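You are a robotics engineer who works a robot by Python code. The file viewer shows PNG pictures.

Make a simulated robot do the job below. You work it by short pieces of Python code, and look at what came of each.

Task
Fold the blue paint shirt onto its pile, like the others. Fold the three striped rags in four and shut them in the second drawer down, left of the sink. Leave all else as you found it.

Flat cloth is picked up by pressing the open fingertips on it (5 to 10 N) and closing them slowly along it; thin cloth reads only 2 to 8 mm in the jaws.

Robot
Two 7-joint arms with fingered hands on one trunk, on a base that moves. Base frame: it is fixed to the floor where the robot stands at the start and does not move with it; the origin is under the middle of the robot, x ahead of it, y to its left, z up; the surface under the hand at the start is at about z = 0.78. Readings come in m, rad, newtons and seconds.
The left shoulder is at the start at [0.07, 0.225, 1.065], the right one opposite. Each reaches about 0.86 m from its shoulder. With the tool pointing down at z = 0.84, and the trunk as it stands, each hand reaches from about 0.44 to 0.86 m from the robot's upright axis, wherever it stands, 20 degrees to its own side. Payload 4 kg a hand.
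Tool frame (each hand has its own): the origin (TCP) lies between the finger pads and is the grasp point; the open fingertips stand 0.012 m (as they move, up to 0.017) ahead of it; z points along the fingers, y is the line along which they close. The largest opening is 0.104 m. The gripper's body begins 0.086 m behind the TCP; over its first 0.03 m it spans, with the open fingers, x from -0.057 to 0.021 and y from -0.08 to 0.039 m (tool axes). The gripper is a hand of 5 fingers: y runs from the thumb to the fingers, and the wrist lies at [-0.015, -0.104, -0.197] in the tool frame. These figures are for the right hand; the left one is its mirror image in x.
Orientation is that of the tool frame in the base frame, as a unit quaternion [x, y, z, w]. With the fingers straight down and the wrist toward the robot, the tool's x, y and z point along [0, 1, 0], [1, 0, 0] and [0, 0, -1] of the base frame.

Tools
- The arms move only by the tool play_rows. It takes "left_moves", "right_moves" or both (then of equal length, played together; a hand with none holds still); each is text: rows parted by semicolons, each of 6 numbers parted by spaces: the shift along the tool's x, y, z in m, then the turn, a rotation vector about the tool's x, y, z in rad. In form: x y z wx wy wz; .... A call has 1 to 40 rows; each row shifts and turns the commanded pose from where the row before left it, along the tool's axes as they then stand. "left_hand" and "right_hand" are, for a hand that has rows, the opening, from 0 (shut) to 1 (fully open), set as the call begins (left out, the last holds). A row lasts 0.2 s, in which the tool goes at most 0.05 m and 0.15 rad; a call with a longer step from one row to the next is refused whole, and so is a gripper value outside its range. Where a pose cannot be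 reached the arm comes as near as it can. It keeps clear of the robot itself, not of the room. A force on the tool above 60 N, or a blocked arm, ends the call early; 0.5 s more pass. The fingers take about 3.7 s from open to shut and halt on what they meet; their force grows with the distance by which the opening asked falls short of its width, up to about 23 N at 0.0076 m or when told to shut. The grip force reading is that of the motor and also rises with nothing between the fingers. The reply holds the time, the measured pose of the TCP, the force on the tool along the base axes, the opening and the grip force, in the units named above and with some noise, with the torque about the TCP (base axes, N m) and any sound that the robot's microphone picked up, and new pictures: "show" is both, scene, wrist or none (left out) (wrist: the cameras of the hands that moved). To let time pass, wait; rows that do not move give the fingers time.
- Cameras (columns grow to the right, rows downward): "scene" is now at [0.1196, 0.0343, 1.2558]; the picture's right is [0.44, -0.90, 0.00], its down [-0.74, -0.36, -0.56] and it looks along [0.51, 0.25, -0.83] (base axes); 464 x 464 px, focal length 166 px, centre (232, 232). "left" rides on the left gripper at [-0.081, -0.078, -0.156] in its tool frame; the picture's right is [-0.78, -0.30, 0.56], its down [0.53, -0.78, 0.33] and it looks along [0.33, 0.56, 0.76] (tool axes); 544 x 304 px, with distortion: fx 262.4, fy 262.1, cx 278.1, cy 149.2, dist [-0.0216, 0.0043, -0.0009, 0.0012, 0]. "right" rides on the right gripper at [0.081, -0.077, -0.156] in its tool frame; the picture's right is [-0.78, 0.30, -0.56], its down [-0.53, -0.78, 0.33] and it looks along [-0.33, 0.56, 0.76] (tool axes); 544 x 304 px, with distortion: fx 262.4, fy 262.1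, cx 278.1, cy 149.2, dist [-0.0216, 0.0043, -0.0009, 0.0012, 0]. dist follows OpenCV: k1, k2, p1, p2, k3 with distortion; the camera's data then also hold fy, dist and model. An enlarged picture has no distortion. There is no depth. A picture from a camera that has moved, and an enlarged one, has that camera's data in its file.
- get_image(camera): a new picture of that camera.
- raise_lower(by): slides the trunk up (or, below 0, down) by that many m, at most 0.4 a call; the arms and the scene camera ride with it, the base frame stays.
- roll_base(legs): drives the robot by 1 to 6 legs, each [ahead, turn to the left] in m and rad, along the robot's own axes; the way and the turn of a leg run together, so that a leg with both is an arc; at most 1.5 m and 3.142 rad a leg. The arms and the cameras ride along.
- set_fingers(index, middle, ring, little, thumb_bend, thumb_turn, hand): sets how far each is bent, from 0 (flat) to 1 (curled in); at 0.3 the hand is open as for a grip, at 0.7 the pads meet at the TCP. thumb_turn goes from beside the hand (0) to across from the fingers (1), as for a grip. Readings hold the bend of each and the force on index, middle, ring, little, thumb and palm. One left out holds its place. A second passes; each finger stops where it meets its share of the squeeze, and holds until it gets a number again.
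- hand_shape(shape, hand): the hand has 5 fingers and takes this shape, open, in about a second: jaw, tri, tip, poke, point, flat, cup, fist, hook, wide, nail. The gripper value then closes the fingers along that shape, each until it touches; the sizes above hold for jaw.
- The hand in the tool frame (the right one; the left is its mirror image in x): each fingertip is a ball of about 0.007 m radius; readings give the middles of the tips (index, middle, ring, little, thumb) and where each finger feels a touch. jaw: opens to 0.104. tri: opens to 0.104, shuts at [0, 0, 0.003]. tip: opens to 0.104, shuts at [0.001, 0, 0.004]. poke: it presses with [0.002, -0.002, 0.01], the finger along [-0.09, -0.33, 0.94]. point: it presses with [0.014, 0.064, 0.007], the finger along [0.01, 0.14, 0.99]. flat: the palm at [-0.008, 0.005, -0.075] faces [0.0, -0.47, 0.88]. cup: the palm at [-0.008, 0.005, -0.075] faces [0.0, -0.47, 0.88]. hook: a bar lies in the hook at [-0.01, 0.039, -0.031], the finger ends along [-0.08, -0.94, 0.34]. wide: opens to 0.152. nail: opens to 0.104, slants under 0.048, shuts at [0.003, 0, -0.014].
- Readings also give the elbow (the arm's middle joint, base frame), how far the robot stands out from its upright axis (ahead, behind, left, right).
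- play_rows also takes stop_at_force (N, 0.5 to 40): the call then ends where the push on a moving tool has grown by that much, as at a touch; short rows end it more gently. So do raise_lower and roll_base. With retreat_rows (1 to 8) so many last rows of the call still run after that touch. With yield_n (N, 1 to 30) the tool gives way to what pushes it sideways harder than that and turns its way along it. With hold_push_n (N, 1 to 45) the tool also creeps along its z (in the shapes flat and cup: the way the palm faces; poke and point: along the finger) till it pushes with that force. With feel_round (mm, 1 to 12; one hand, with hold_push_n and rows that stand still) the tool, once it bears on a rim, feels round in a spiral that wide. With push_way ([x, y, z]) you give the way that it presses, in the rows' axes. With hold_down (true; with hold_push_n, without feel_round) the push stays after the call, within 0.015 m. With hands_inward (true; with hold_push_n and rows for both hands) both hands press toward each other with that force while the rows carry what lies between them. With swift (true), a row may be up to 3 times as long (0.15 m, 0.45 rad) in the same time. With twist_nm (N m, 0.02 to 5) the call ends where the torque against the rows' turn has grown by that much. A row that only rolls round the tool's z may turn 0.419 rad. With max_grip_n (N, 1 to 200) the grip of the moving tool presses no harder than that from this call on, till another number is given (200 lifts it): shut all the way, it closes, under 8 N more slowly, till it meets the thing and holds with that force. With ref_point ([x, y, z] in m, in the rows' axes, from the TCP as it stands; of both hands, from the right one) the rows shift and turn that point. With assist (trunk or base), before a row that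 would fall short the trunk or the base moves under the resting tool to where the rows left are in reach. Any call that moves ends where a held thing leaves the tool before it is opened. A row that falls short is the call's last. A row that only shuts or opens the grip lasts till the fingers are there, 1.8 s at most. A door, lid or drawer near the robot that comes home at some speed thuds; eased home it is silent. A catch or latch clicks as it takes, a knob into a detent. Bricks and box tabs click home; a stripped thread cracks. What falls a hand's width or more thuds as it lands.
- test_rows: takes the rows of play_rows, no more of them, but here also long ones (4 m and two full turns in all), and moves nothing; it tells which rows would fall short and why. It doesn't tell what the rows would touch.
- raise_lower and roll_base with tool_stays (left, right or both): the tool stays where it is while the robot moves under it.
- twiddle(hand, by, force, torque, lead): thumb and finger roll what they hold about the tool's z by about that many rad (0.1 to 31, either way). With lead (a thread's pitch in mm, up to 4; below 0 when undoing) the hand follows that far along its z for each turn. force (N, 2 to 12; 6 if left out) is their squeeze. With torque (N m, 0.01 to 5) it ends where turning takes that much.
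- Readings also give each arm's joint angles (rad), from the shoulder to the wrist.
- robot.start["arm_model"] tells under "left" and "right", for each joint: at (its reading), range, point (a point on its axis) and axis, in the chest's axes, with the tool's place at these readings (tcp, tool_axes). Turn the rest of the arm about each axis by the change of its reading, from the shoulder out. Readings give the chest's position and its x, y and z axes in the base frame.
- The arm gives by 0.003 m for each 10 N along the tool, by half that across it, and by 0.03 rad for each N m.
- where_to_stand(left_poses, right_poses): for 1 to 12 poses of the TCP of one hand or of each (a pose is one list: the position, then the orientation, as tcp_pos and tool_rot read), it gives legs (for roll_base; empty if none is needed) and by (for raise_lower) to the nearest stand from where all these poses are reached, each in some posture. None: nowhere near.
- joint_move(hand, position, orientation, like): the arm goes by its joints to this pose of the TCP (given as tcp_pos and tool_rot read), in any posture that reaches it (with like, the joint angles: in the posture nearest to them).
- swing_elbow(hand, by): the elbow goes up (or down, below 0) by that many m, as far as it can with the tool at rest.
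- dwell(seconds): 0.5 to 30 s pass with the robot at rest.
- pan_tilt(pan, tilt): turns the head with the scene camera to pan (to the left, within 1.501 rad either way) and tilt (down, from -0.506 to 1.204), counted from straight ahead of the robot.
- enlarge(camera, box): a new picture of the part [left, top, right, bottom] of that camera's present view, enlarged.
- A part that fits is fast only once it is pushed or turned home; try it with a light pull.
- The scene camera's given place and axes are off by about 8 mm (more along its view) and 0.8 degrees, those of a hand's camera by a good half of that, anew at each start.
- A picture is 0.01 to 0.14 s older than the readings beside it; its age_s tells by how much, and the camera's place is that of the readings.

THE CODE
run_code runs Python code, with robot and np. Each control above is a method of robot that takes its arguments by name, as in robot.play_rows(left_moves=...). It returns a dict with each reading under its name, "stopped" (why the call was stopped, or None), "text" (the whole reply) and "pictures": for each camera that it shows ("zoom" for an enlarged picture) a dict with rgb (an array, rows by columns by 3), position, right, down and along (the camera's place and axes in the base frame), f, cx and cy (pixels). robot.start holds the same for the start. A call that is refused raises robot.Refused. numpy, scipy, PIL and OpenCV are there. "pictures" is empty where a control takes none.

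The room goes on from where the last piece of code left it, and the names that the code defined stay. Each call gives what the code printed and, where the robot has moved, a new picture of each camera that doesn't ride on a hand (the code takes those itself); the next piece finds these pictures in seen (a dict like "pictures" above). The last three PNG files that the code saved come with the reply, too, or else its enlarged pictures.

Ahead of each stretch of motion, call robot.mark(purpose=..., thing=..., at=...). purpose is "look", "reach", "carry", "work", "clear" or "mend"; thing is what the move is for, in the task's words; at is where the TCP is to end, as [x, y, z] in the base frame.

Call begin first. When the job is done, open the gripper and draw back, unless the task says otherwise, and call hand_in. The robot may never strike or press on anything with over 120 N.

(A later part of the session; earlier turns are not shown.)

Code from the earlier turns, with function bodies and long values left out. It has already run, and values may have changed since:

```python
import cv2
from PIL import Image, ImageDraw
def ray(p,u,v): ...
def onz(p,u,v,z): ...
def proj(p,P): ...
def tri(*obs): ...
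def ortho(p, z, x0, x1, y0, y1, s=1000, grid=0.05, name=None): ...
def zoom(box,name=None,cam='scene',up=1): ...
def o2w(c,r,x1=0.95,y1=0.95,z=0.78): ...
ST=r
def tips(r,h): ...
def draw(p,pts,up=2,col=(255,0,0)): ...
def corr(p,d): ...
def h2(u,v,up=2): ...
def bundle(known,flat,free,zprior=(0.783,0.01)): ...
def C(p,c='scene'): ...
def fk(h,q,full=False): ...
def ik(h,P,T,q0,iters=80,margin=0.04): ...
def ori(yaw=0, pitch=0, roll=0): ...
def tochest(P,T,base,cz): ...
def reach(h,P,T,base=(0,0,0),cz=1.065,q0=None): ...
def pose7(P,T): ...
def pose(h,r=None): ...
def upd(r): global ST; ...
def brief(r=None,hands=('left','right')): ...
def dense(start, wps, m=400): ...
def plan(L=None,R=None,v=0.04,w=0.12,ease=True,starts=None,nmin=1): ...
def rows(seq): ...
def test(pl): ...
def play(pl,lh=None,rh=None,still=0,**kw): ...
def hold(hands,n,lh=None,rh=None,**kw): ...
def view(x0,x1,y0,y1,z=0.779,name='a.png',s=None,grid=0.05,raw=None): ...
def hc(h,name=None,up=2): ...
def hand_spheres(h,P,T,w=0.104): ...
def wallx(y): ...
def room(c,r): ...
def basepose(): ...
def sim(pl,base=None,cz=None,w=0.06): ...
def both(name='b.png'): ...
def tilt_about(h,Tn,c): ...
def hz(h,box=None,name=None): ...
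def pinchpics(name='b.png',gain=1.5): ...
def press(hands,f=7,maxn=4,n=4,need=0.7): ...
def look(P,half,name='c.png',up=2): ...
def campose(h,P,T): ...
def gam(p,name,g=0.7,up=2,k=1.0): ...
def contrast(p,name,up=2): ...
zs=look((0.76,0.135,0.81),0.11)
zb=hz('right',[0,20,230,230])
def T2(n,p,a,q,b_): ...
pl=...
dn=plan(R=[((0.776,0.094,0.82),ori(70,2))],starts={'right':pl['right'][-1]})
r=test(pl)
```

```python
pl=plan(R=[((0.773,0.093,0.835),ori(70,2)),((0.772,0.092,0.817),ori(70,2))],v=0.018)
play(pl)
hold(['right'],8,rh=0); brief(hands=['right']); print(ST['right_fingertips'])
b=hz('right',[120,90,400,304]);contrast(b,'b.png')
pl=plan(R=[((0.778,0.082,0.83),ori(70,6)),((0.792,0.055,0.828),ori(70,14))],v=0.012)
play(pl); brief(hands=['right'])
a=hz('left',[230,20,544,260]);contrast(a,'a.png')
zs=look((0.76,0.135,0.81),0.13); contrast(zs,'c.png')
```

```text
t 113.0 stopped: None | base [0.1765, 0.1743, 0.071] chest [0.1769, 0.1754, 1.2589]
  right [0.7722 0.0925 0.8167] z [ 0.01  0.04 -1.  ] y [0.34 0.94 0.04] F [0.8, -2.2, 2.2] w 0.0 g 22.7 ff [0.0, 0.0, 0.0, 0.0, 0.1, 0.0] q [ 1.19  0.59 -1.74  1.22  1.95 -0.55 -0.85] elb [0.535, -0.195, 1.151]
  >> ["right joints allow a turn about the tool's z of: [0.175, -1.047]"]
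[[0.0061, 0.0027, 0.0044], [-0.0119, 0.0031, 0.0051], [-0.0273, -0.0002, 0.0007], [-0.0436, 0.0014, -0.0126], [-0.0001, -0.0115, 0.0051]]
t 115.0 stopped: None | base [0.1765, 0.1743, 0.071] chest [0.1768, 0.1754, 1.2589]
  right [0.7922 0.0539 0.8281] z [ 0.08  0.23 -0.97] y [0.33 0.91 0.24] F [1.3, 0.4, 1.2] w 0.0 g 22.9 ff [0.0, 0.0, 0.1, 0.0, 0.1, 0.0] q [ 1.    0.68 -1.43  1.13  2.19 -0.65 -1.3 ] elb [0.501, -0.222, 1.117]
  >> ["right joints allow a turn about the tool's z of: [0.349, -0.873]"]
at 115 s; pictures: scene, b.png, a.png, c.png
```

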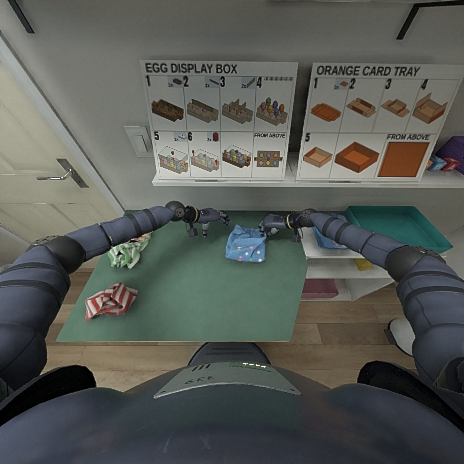

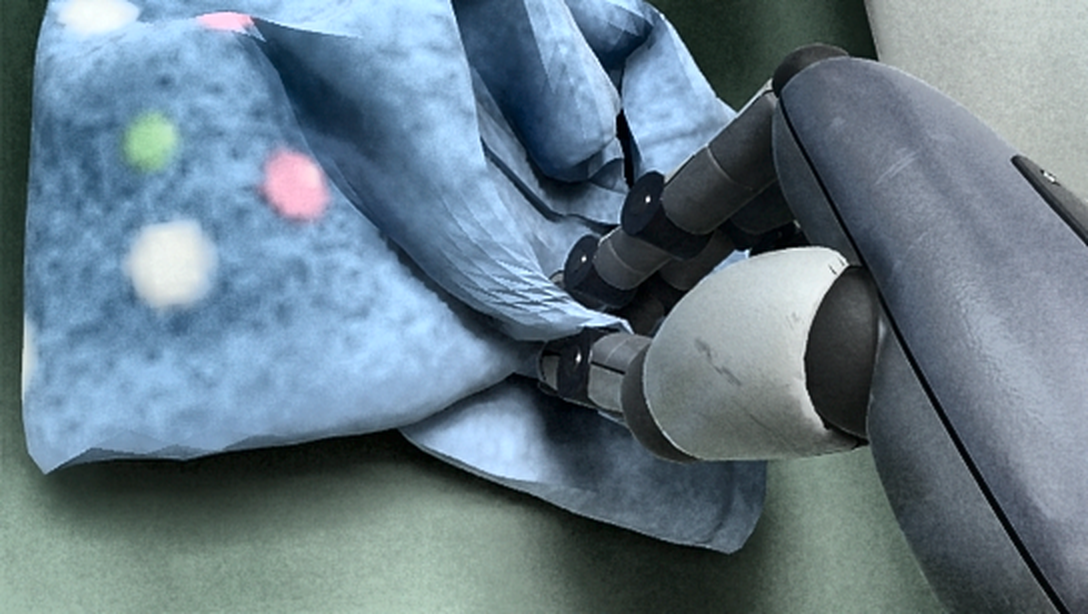

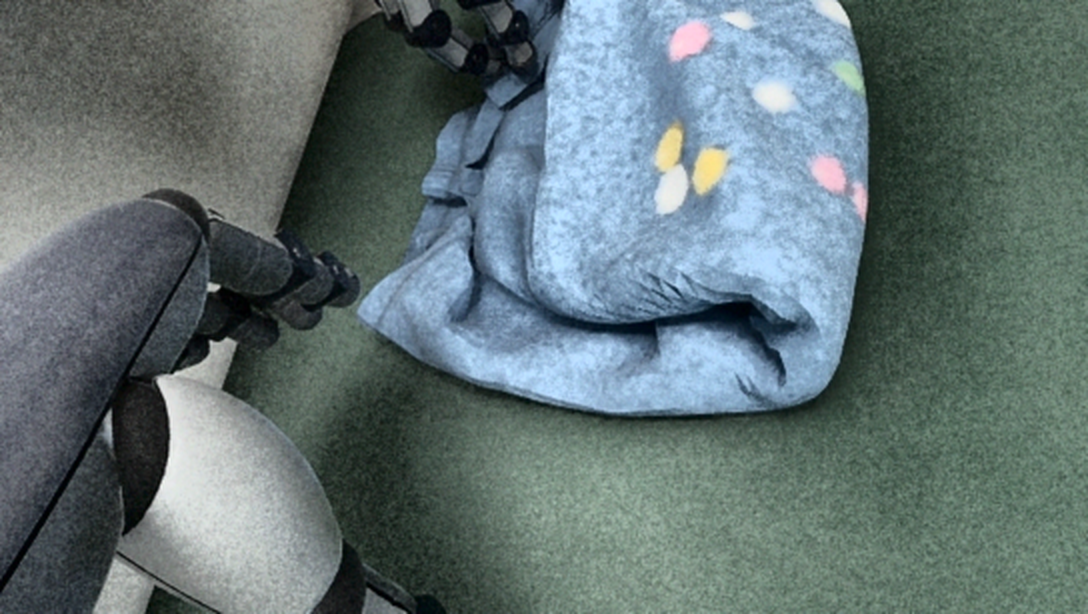

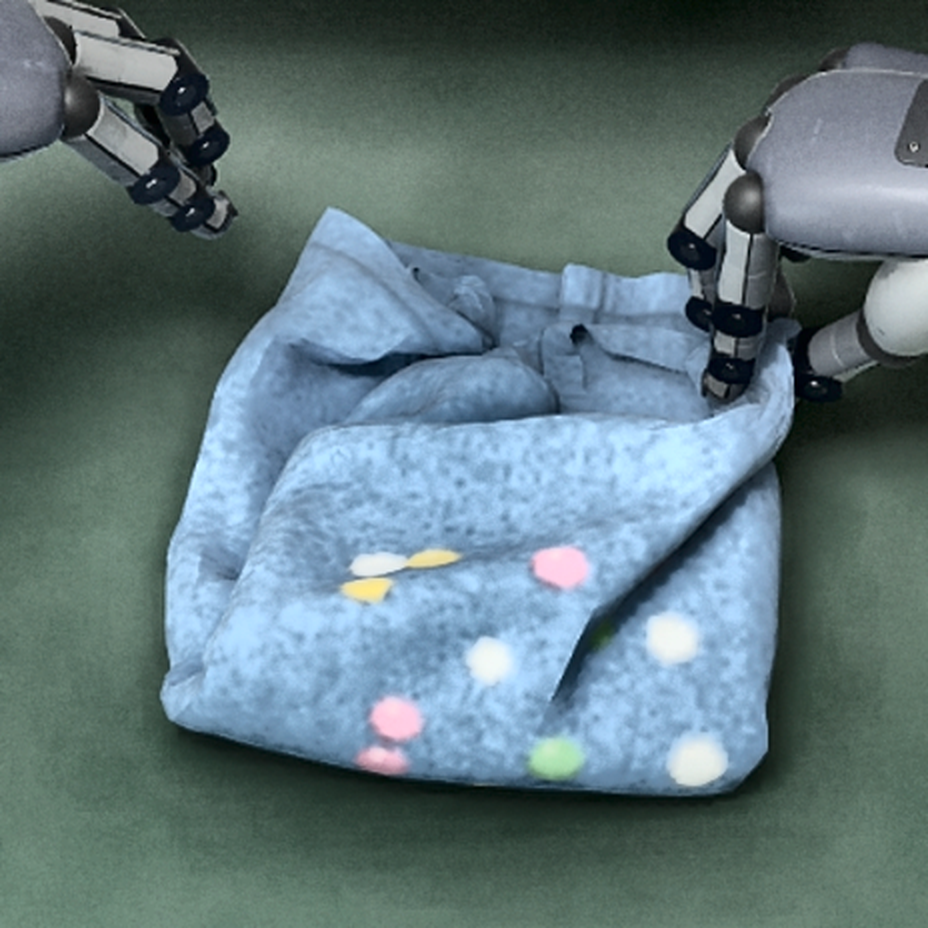

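```python
b=hz('right',[100,20,400,230]);contrast(b,'b.png')
ortho(zs,0.81,0.62,0.89,0.02,0.26,s=3500,name='a.png',grid=0.02)
T2('hem peak',zs,(329,208),a,(357,315))
T2('hem corner',zs,(492,350),a,(470,215))
T2('left bend',zs,(315,430),a,(545,305))
T2('lobe top',zs,(520,355),a,(490,160))
T2('neck bit',zs,(545,327),a,(470,168))
```

```text
hem peak [0.8623 0.184  0.8093] 0.0007
hem corner [0.8165 0.1293 0.7992] 0.0021
left bend [0.7729 0.1851 0.8027] 0.003
lobe top [0.795  0.1226 0.8234] 0.0007
neck bit [0.813  0.1138 0.8144] 0.0003
at 117 s; pictures: b.png, a.png
```

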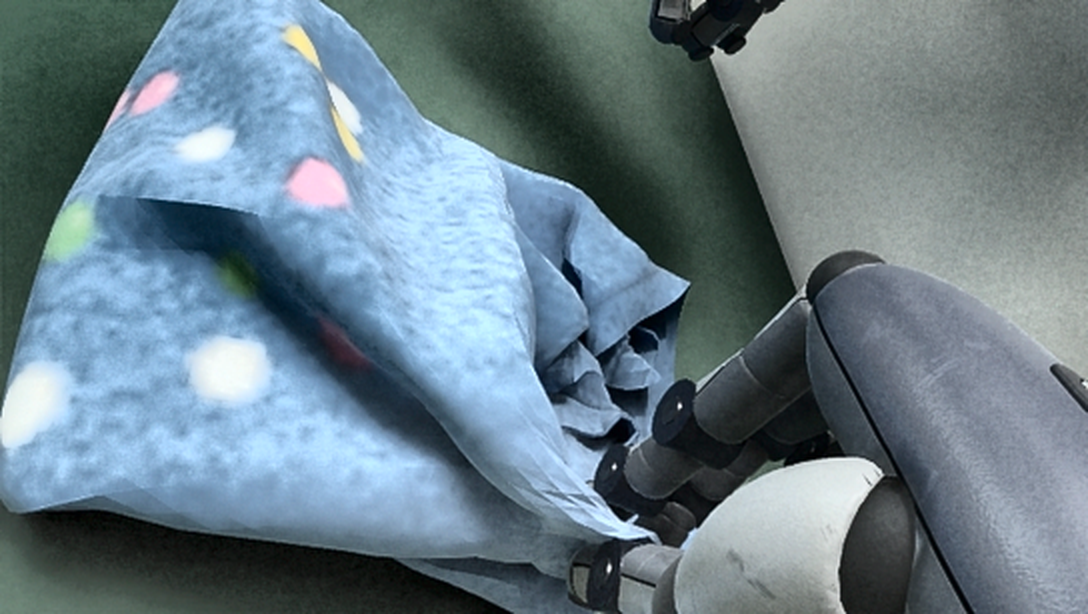

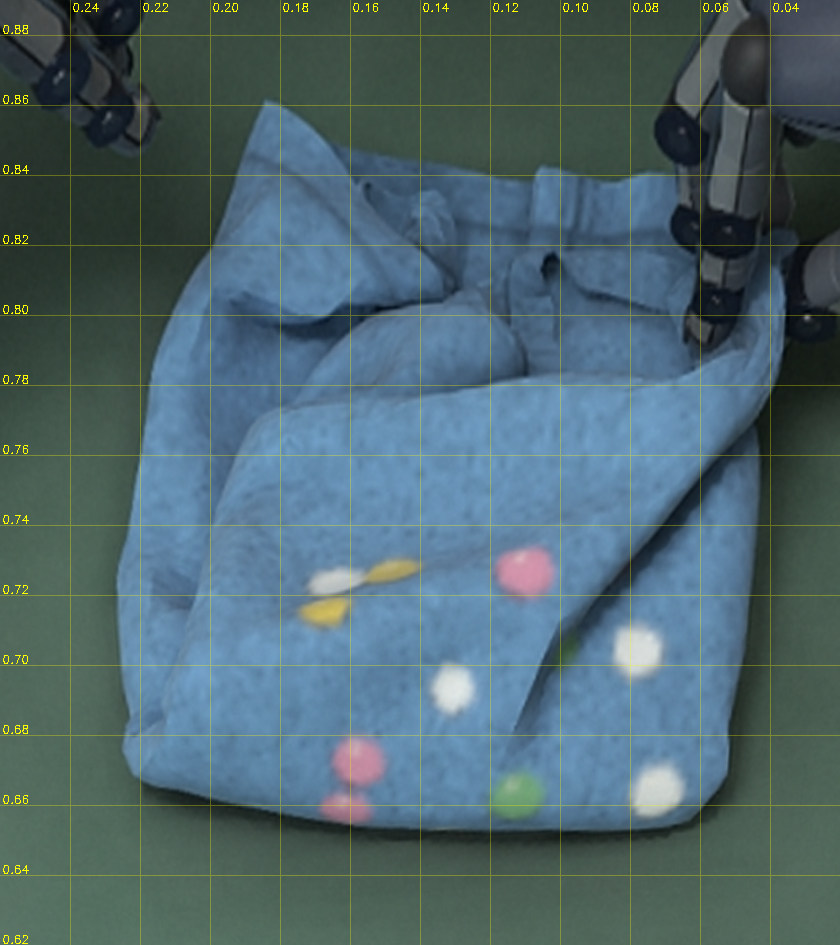

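```python
def at(Pt,T,c): return (np.array(Pt,float)-T@np.array(c,float),T)
Tq=ori(-25,15);c=(0,-0.044,0.003)
pl=plan(L=[at((0.778,0.185,0.845),Tq,c),at((0.782,0.180,0.804),Tq,c)],v=0.025)
p2=plan(L=[at((0.80,0.180,0.803),Tq,c),at((0.83,0.193,0.808),Tq,c),at((0.862,0.222,0.807),Tq,c)],v=0.014,starts={'left':pl['left'][-1]})
full={'left':pl['left']+p2['left']}
sim(full,w=0.07);r=test(full)
if 'every row' in r['text']:
    play(pl,lh=0.7);brief(hands=['left']);print(tips(ST,'left')[4])
    zs=look((0.79,0.15,0.81),0.11); contrast(zs,'c.png')
    b=hz('right',[100,20,400,230]);contrast(b,'b.png')
```

```text
left err 0.0003 at 14/19 {'wall': (0.024, 19, 5), 'shelf': (0.023, 0, 11), 'tips': (0.013, 12, 3), 'table': (0.06, 11, 8)} q end [ 1.04  0.08 -1.42  0.7   0.78 -0.36  0.44]
hands apart 0.036 at row 8 (4,5)
19 rows; test: every row is in reach
left fingertips at the last pose, as now bent (base frame): [[0.948, 0.175, 0.834], [0.957, 0.19, 0.834], [0.963, 0.205, 0.837], [0.963, 0.222, 0.854], [0.848, 0.229, 0.805]]
t 121.7 stopped: None | base [0.1765, 0.1743, 0.071] chest [0.1768, 0.1753, 1.259]
  left [0.82   0.1621 0.8187] z [ 0.24 -0.11 -0.96] y [ 0.87 -0.41  0.26] F [-0.4, 0.6, 2.5] w 0.0718 g 0.0 ff [0.0, 0.1, 0.1, 0.0, 0.0, 0.1] q [ 0.85  0.18 -1.28  1.15  0.28 -0.62  0.77] elb [0.479, 0.461, 1.047]
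  >> ["left joints allow a turn about the tool's z of: [0.349, -1.222]"]
[0.782  0.1792 0.8038]
at 122 s; pictures: scene, c.png, b.png
```

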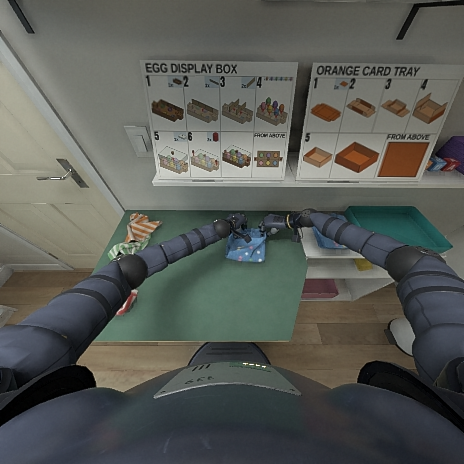

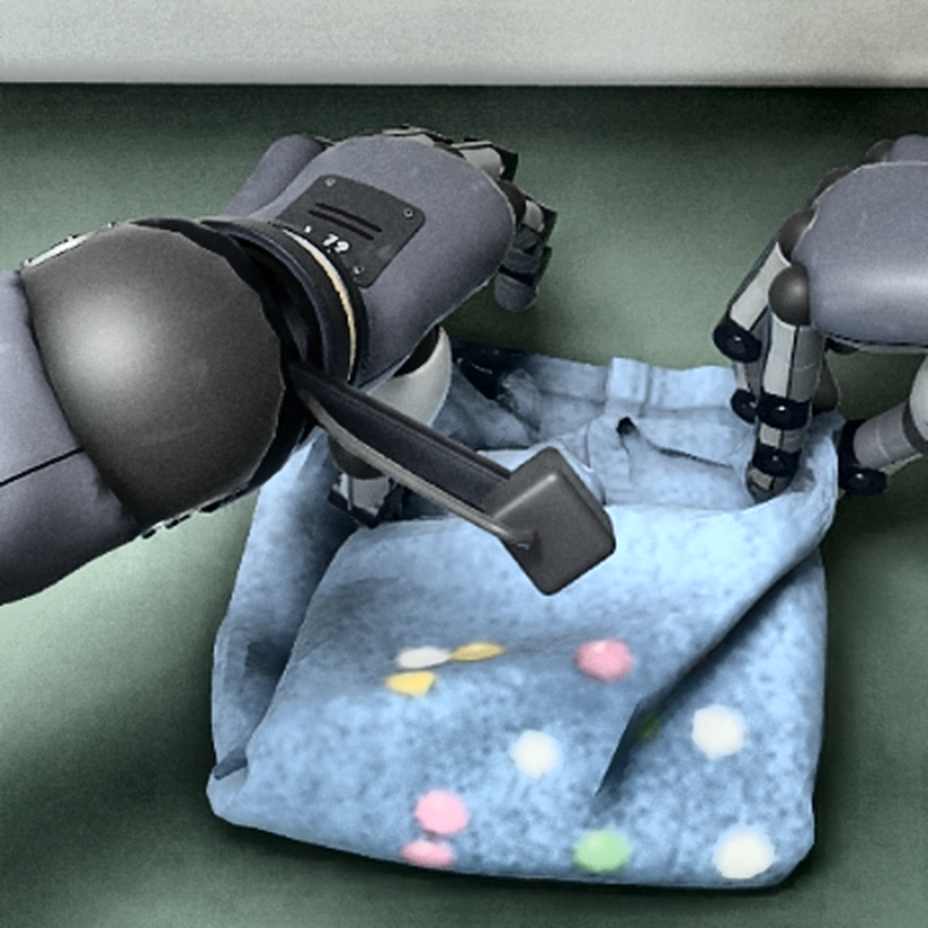

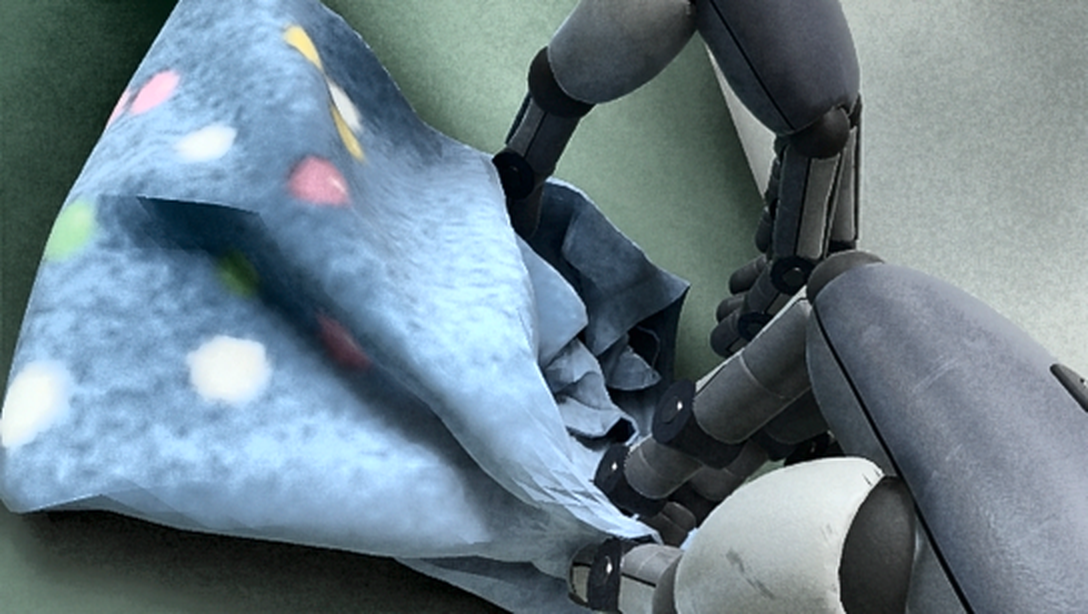

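```python
p2=plan(L=[at((0.80,0.180,0.802),Tq,c),at((0.83,0.193,0.806),Tq,c),at((0.862,0.222,0.805),Tq,c)],v=0.012)
play(p2);brief(hands=['left'])
zs=look((0.79,0.15,0.81),0.12); contrast(zs,'c.png')
b=hz('right',[100,20,400,230]);contrast(b,'b.png')
a=hz('left',[230,100,544,304]);contrast(a,'a.png')
```

```text
t 124.1 stopped: None | base [0.1765, 0.1743, 0.071] chest [0.177, 0.1752, 1.259]
  left [0.8994 0.2047 0.819 ] z [ 0.23 -0.11 -0.97] y [ 0.88 -0.4   0.26] F [-0.7, -1.4, 1.3] w 0.0718 g 0.0 ff [0.0, 0.0, 0.0, 0.0, 0.1, 0.0] q [ 1.02  0.07 -1.37  0.7   0.78 -0.36  0.39] elb [0.515, 0.427, 1.09]
  >> ["left joints allow a turn about the tool's z of: [0.0, -1.047]"]
at 124 s; pictures: scene, c.png, b.png, a.png
```

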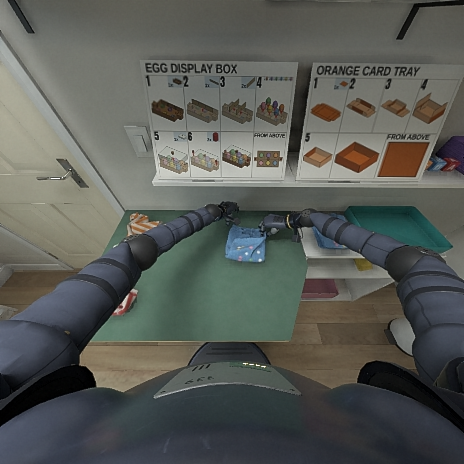

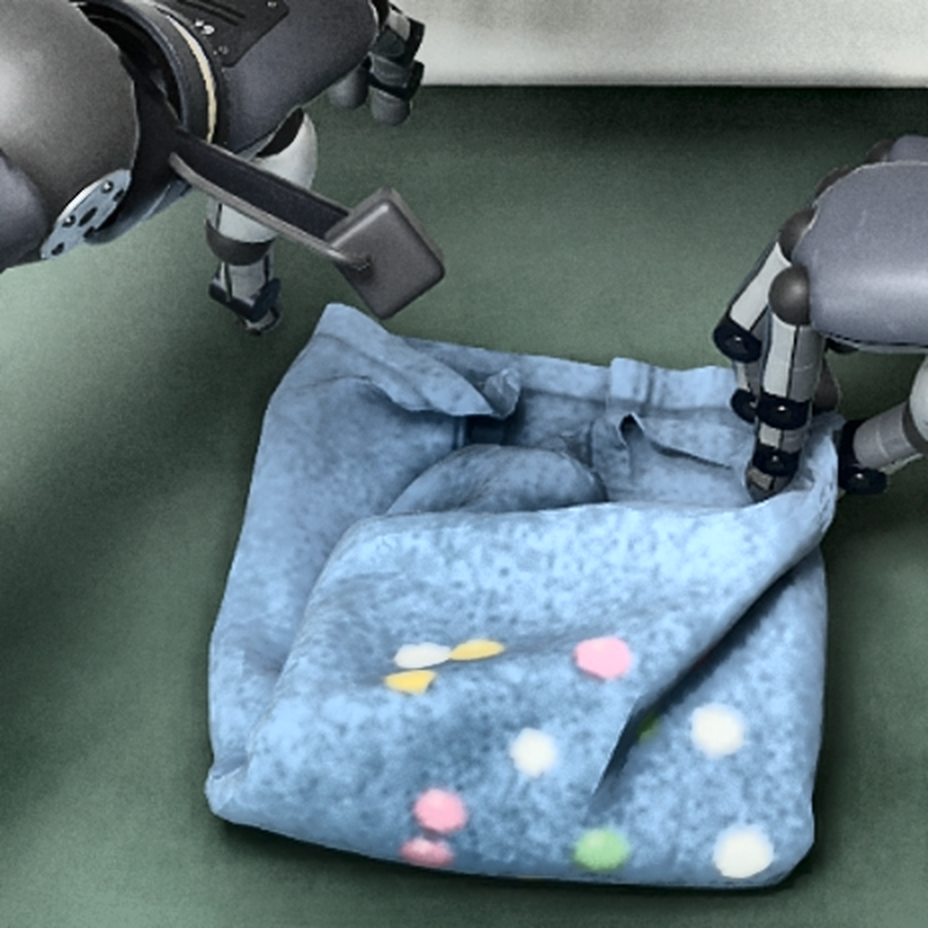

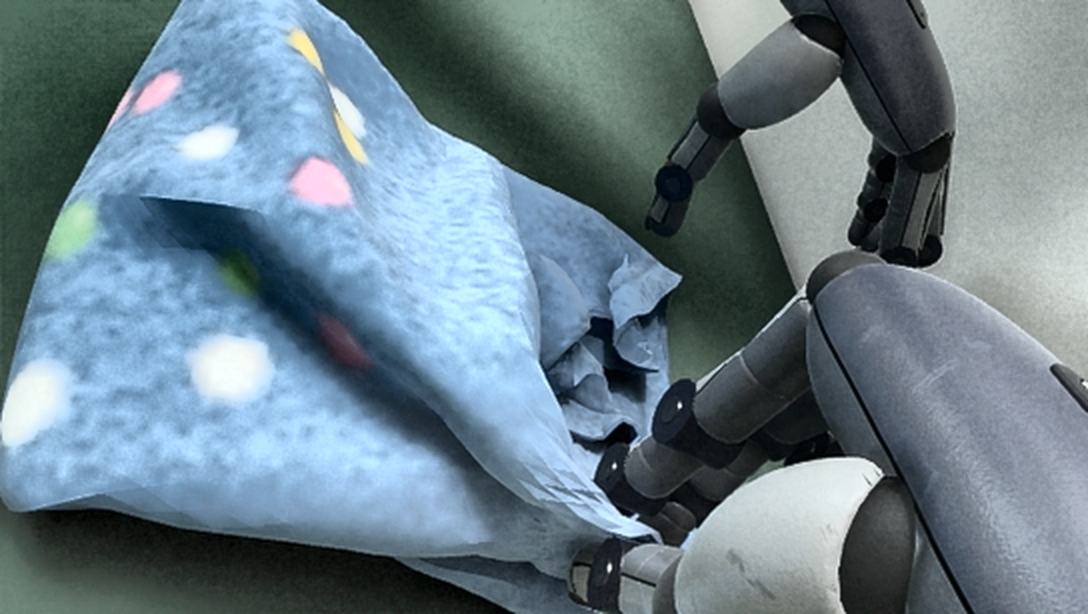

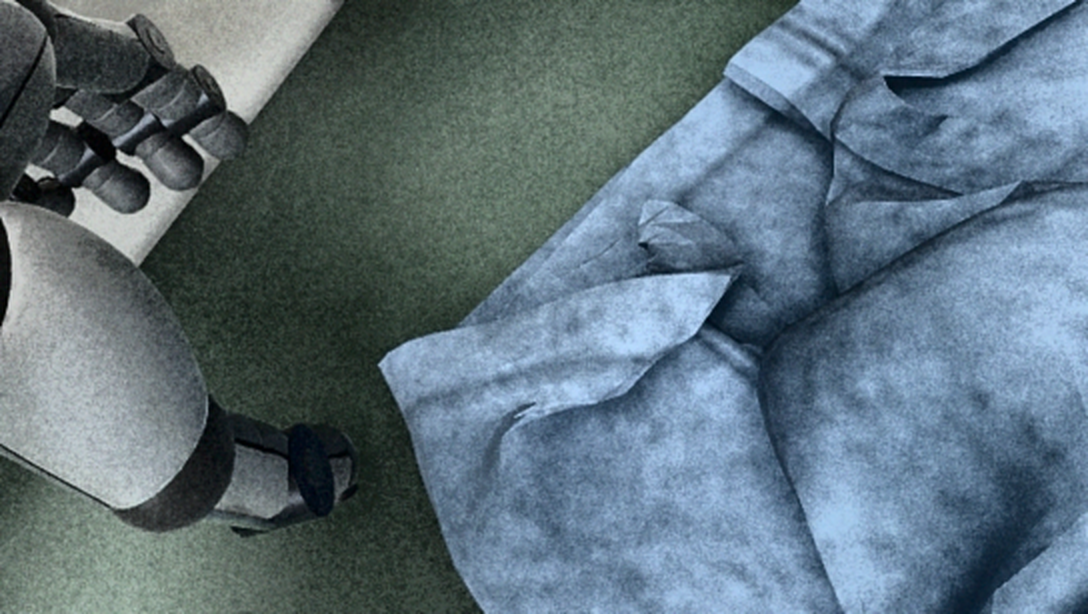

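```python
PR,TR_=pose('right')
pl=plan(L=[((0.885,0.20,0.84),ori(-30,15)),((0.81,0.15,0.852),ori(-62,8)),((0.796,0.129,0.845),ori(-68,3))],
        R=[(PR+[0,-0.002,0],ori(70,20)),(PR+[0.002,-0.005,0.0],ori(70,34)),(PR+[0.002,-0.006,0.0],ori(70,36))],v=0.025,w=0.1)
dn=plan(L=[((0.795,0.128,0.816),ori(-68,2))],starts={'left':pl['left'][-1]})
sim(pl,w=0.03);r=test(pl); test({'left':pl['left']+dn['left']})
if 'every row' in r['text']:
    play(pl,lh=0.34); brief()
    a=hz('left',[200,110,420,290]);contrast(a,'a.png')
    zs=look((0.79,0.13,0.81),0.11); contrast(zs,'c.png')
```

```text
left err 0.0003 at 2/10 {'wall': (0.033, 0, 5), 'shelf': (0.003, 10, 11), 'tips': (0.019, 0, 3), 'table': (0.062, 0, 8)} q end [ 1.12  0.06 -1.45  0.83  1.61 -0.74 -0.7 ]
right err 0.0003 at 2/10 {'wall': (0.145, 0, 5), 'shelf': (0.053, 0, 11), 'tips': (0.022, 10, 3), 'table': (0.043, 10, 8)} q end [ 0.73  0.62 -1.03  0.92  2.55 -0.88 -1.85]
hands apart 0.003 at row 10 (4,4)
10 rows; test: every row is in reach
left fingertips at the last pose, as now bent (base frame): [[0.807, 0.087, 0.843], [0.823, 0.093, 0.843], [0.838, 0.099, 0.847], [0.853, 0.104, 0.861], [0.78, 0.17, 0.839]]
right fingertips at the last pose, as now bent (base frame): [[0.789, 0.055, 0.827], [0.808, 0.049, 0.826], [0.82, 0.04, 0.827], [0.833, 0.028, 0.839], [0.792, 0.042, 0.818]]
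12 rows; test: every row is in reach
left fingertips at the last pose, as now bent (base frame): [[0.806, 0.086, 0.813], [0.822, 0.092, 0.813], [0.837, 0.098, 0.817], [0.852, 0.103, 0.831], [0.779, 0.169, 0.811]]
t 126.6 stopped: None | base [0.1765, 0.1743, 0.071] chest [0.1769, 0.1754, 1.2584]
  left [0.7961 0.1296 0.8444] z [ 0.02 -0.05 -1.  ] y [ 0.37 -0.93  0.05] F [0.5, 1.7, 0.1] w 0.037 g 0.2 ff [0.1, 0.1, 0.0, 0.0, 0.0, 0.1] q [ 1.12  0.06 -1.45  0.83  1.62 -0.74 -0.71] elb [0.53, 0.425, 1.117]
  right [0.7946 0.0484 0.8279] z [ 0.2   0.55 -0.81] y [0.27 0.76 0.59] F [1.0, -1.9, 0.4] w 0.0 g 23.2 ff [0.0, 0.0, 0.0, 0.0, 0.0, 0.1] q [ 0.69  0.59 -0.92  0.91  2.44 -0.91 -1.82] elb [0.461, -0.203, 1.048]
  >> ["left joints allow a turn about the tool's z of: [0.349, -0.175]", "right joints allow a turn about the tool's z of: [1.222, -0.698]"]
at 127 s; pictures: scene, a.png, c.png
```

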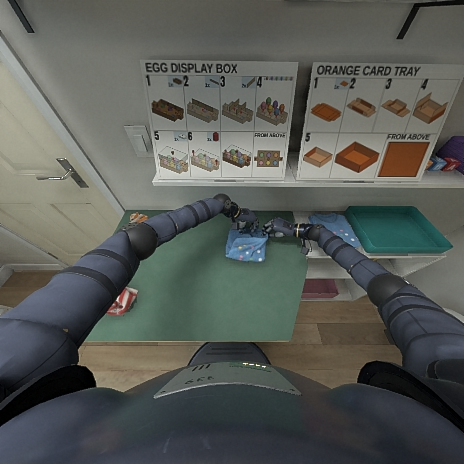

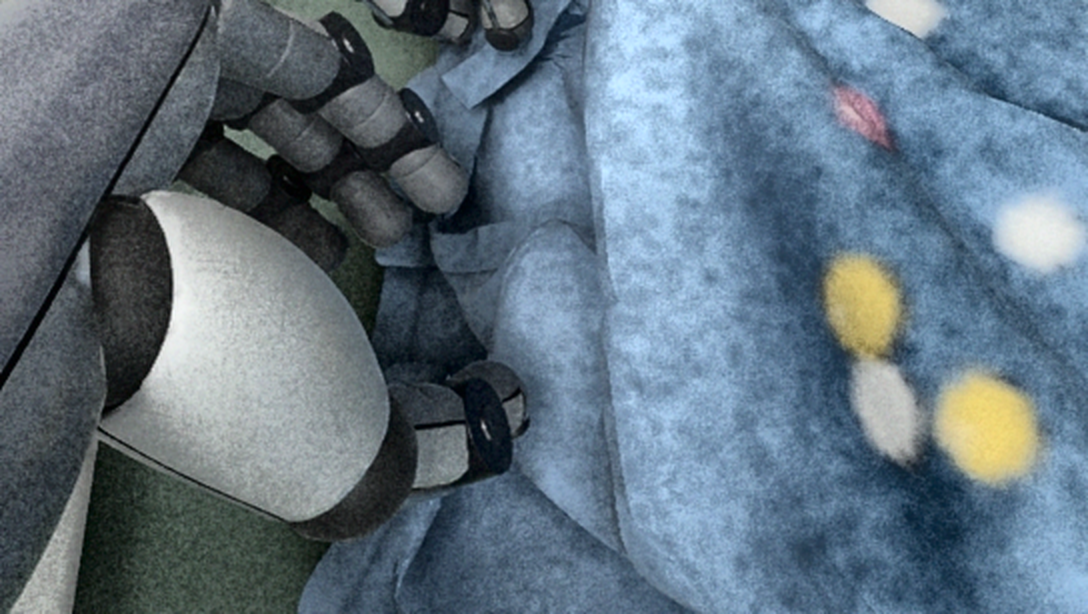

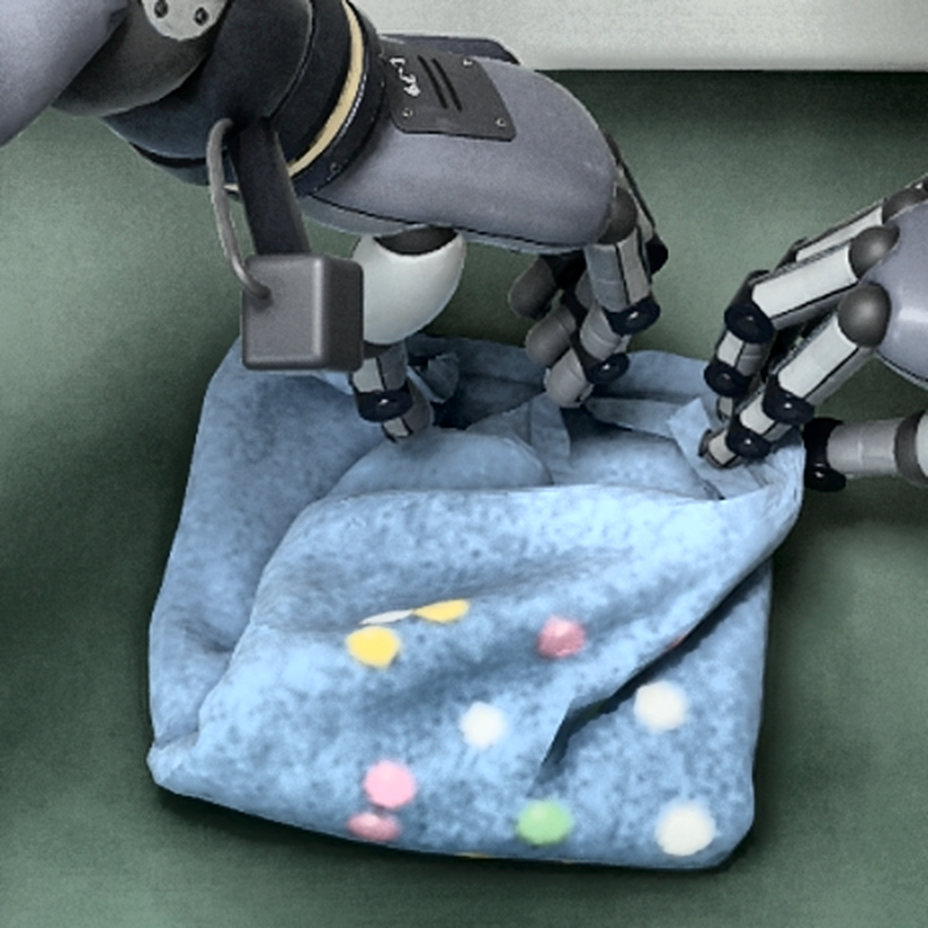

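```python
pl=plan(L=[((0.793,0.128,0.815),ori(-68,2))],v=0.012)
play(pl)
hold(['left'],7,lh=0); brief(hands=['left']); print(ST['left_fingertips'])
a=hz('left',[200,110,420,290]);contrast(a,'b.png')
pl=plan(L=[((0.803,0.136,0.828),ori(-68,8)),((0.818,0.165,0.836),ori(-62,16)),((0.818,0.196,0.832),ori(-56,22))],v=0.012)
sim(pl,w=0.0);r=test(pl)
play(pl); brief(hands=['left'])
a=hz('left',[200,60,544,304]);contrast(a,'a.png')
zs=look((0.76,0.135,0.81),0.13); contrast(zs,'c.png')
```

```text
t 131.4 stopped: None | base [0.1765, 0.1743, 0.071] chest [0.1769, 0.1752, 1.2584]
  left [0.7937 0.1278 0.815 ] z [ 0.02 -0.03 -1.  ] y [ 0.37 -0.93  0.03] F [-0.2, 0.3, 1.4] w 0.0 g 23.0 ff [0.0, 0.1, 0.1, 0.0, 0.0, 0.1] q [ 1.08  0.01 -1.44  0.73  1.62 -0.73 -0.78] elb [0.524, 0.407, 1.104]
  >> ["left joints allow a turn about the tool's z of: [0.175, -0.175]"]
[[-0.0081, 0.0049, 0.0056], [0.0117, 0.0002, 0.0045], [0.0271, -0.0002, 0.0008], [0.0436, 0.0016, -0.0133], [0.0014, -0.0073, 0.0028]]
left err 0.0003 at 2/9 {'wall': (0.117, 7, 5), 'shelf': (0.03, 2, 11), 'tips': (0.021, 0, 3), 'table': (0.056, 0, 4)} q end [ 0.89  0.3  -1.22  1.01  1.76 -0.46 -0.95]
hands apart 0.019 at row 0 (4,4)
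9 rows; test: every row is in reach
left fingertips at the last pose, as now bent (base frame): [[0.815, 0.186, 0.829], [0.829, 0.201, 0.828], [0.84, 0.211, 0.832], [0.852, 0.223, 0.845], [0.816, 0.201, 0.827]]
t 133.7 stopped: None | base [0.1765, 0.1743, 0.071] chest [0.177, 0.1751, 1.2594]
  left [0.8179 0.1951 0.8323] z [ 0.21 -0.31 -0.93] y [ 0.52 -0.77  0.37] F [-0.3, -3.8, 0.8] w 0.0 g 23.0 ff [0.0, 0.0, 0.0, 0.0, 0.0, 0.0] q [ 0.89  0.3  -1.23  1.    1.77 -0.45 -0.95] elb [0.48, 0.5, 1.063]
  >> ["left joints allow a turn about the tool's z of: [0.698, 0.0]"]
at 134 s; pictures: scene, b.png, a.png, c.png
```

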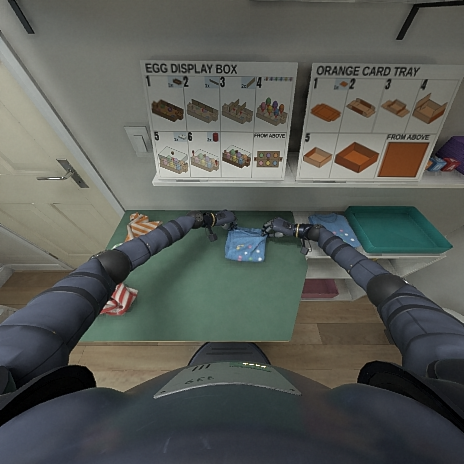

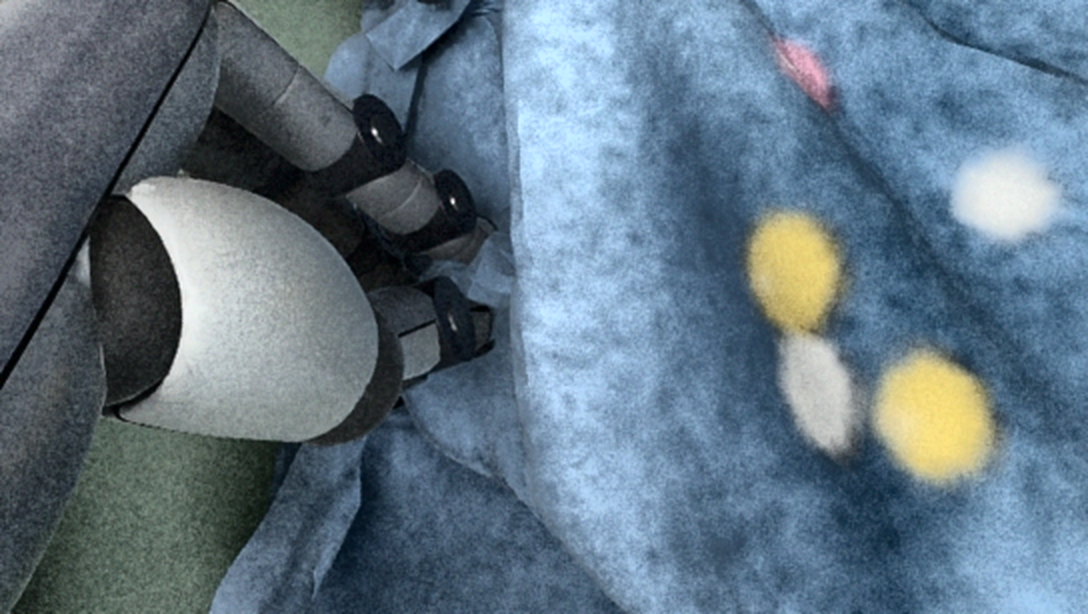

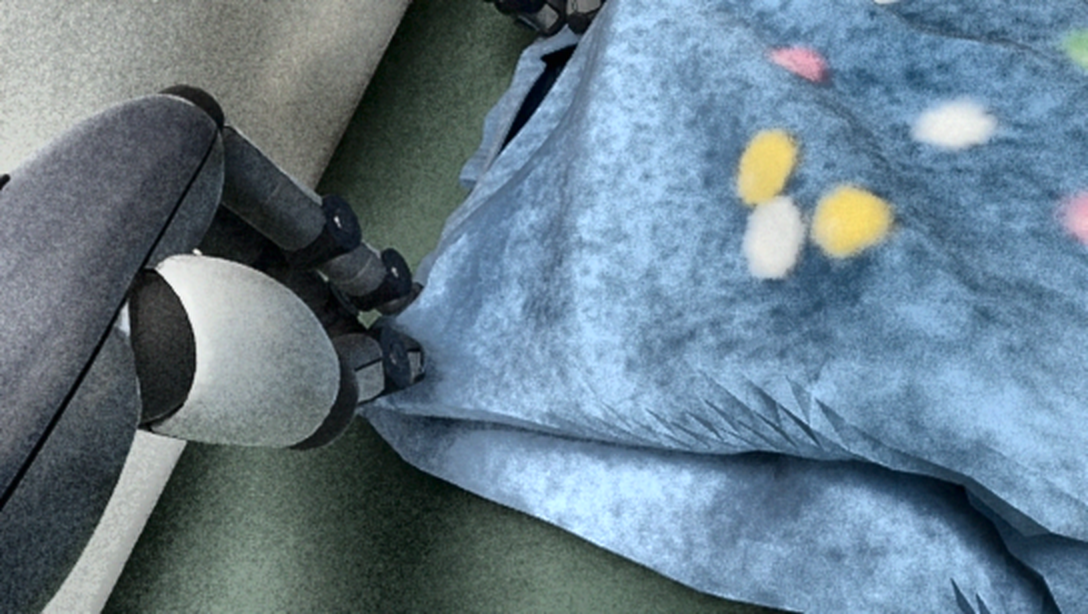

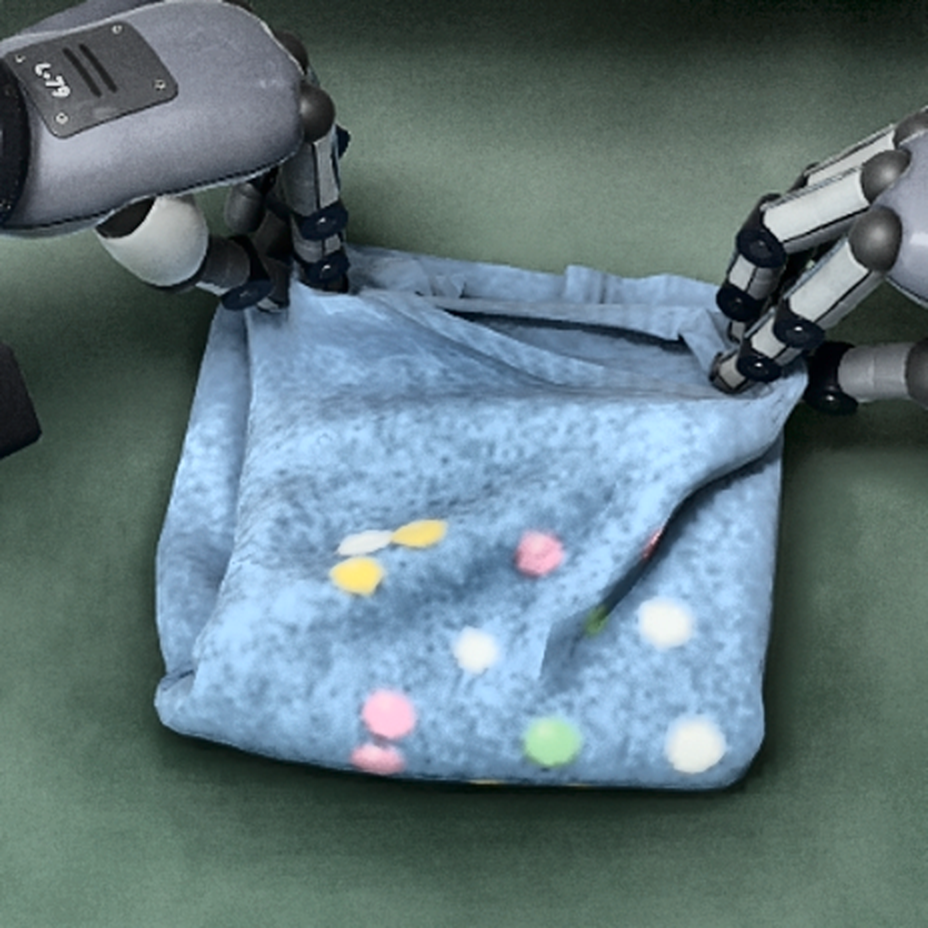

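```python
pl=plan(L=[((0.832,0.201,0.835),ori(-56,22)),((0.842,0.202,0.826),ori(-56,20))],R=[((0.806,0.055,0.833),ori(70,30)),((0.815,0.059,0.825),ori(70,22))],v=0.008,w=0.06)
sim(pl,w=0.0);r=test(pl)
if 'every row' in r['text']:
    play(pl); brief()
    zs=look((0.76,0.135,0.81),0.13); contrast(zs,'c.png')
    ortho(zs,0.81,0.62,0.89,0.0,0.26,s=3500,name='a.png',grid=0.02)
```

```text
left err 0.0003 at 2/6 {'wall': (0.092, 6, 5), 'shelf': (0.06, 4, 11), 'tips': (0.03, 6, 3), 'table': (0.063, 6, 8)} q end [ 0.92  0.21 -1.17  0.81  1.83 -0.54 -1.08]
right err 0.0003 at 6/6 {'wall': (0.128, 6, 5), 'shelf': (0.073, 6, 11), 'tips': (0.029, 6, 3), 'table': (0.043, 0, 8)} q end [ 0.87  0.58 -1.15  0.93  2.24 -0.79 -1.52]
hands apart 0.081 at row 6 (4,4)
6 rows; test: every row is in reach
left fingertips at the last pose, as now bent (base frame): [[0.839, 0.192, 0.823], [0.853, 0.208, 0.822], [0.864, 0.218, 0.826], [0.876, 0.229, 0.839], [0.839, 0.207, 0.821]]
right fingertips at the last pose, as now bent (base frame): [[0.81, 0.066, 0.822], [0.828, 0.058, 0.822], [0.84, 0.049, 0.824], [0.854, 0.04, 0.837], [0.812, 0.05, 0.817]]
t 135.4 stopped: None | base [0.1764, 0.1743, 0.071] chest [0.1767, 0.1751, 1.2594]
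  left [0.8421 0.2017 0.8264] z [ 0.19 -0.29 -0.94] y [ 0.53 -0.78  0.35] F [-0.9, -1.9, 1.1] w 0.0 g 23.2 ff [0.0, 0.1, 0.0, 0.1, 0.0, 0.1] q [ 0.92  0.21 -1.16  0.81  1.82 -0.54 -1.08] elb [0.493, 0.473, 1.068]
  right [0.8142 0.0581 0.8251] z [ 0.13  0.35 -0.93] y [0.32 0.87 0.38] F [0.3, 1.9, 1.0] w 0.0 g 22.5 ff [0.0, 0.0, 0.1, 0.0, 0.1, 0.0] q [ 0.85  0.58 -1.13  0.94  2.22 -0.79 -1.52] elb [0.492, -0.196, 1.078]
  >> ["left joints allow a turn about the tool's z of: [0.349, -0.175]", "right joints allow a turn about the tool's z of: [0.524, -0.524]"]
at 135 s; pictures: scene, c.png, a.png
```

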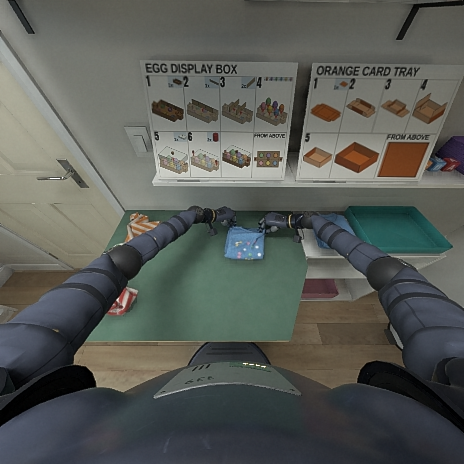

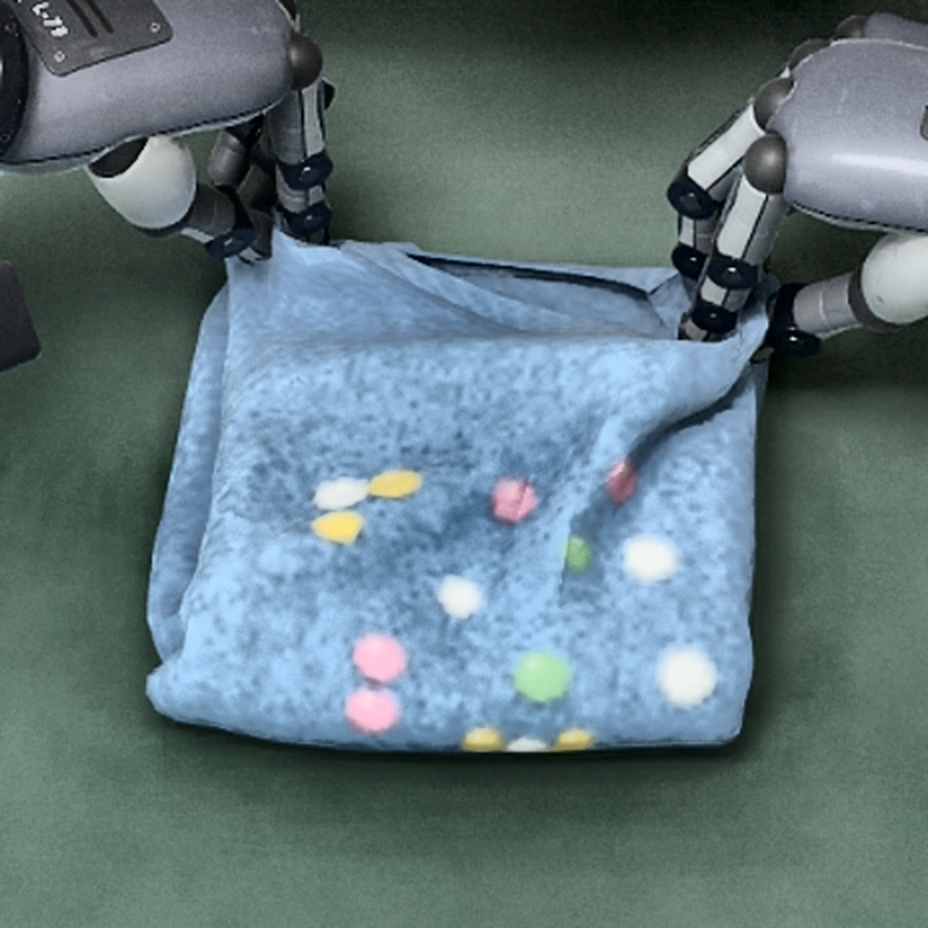

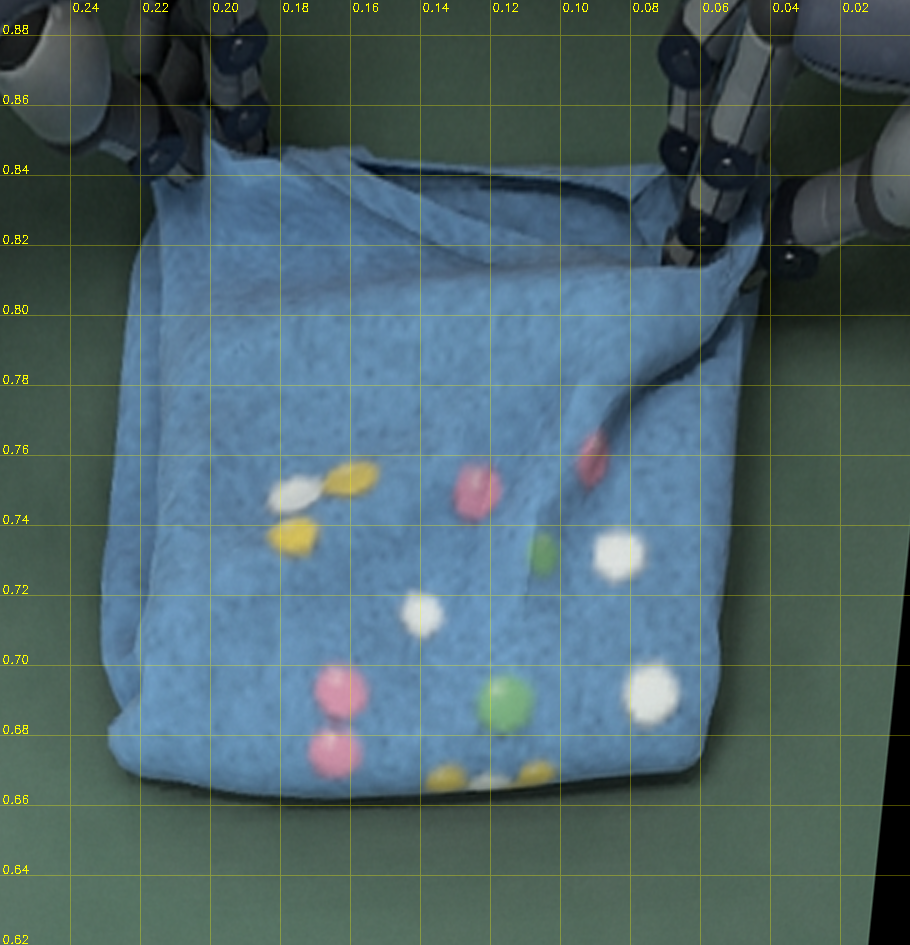

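```python
pl=plan(L=[((0.842,0.206,0.829),ori(-60,16))],R=[((0.822,0.056,0.829),ori(72,16))],v=0.003,ease=False)
play(pl,lh=0.48,rh=0.48,still=3)
upd(robot.raise_lower(by=-0.08,tool_stays='both')); brief()
zs=look((0.76,0.135,0.81),0.13); contrast(zs,'c.png')
ortho(zs,0.805,0.62,0.9,0.0,0.26,s=3500,name='a.png',grid=0.02)
a=hz('left',[200,90,470,304]);b=hz('right',[90,90,360,304])
def cl(p):
    lab=cv2.cvtColor(p['rgb'],cv2.COLOR_RGB2LAB);lab[...,0]=cv2.createCLAHE(2.5,(3,3)).apply(lab[...,0]);return cv2.cvtColor(lab,cv2.COLOR_LAB2RGB)
def two(a,b,name='b.png'):
    A,B=cl(a),cl(b);H=max(A.shape[0],B.shape[0]);W=max(A.shape[1],B.shape[1])
    im=np.zeros((2*H,W,3),np.uint8);im[:A.shape[0],:A.shape[1]]=A;im[H:H+B.shape[0],:B.shape[1]]=B
    Image.fromarray(im).resize((W*2,H*4),Image.LANCZOS).save(name)
two(a,b)
```

```text
t 138.4 stopped: None | base [0.1765, 0.1743, 0.071] chest [0.1769, 0.1753, 1.1785]
  left [0.842  0.207  0.8284] z [ 0.13 -0.23 -0.96] y [ 0.48 -0.83  0.27] F [0.9, 0.2, 1.1] w 0.0497 g 0.0 ff [0.0, 0.0, 0.0, 0.0, 0.0, 0.0] q [ 1.12  0.31 -1.31  1.    1.75 -0.65 -0.78] elb [0.515, 0.506, 1.042]
  right [0.8226 0.0556 0.8294] z [ 0.08  0.26 -0.96] y [0.3  0.91 0.27] F [0.7, 1.0, 2.3] w 0.0502 g 0.0 ff [0.0, 0.0, 0.0, 0.1, 0.0, 0.0] q [ 1.08  0.68 -1.29  1.13  2.1  -0.83 -1.19] elb [0.513, -0.221, 1.057]
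at 138 s; pictures: scene, c.png, a.png, b.png
```

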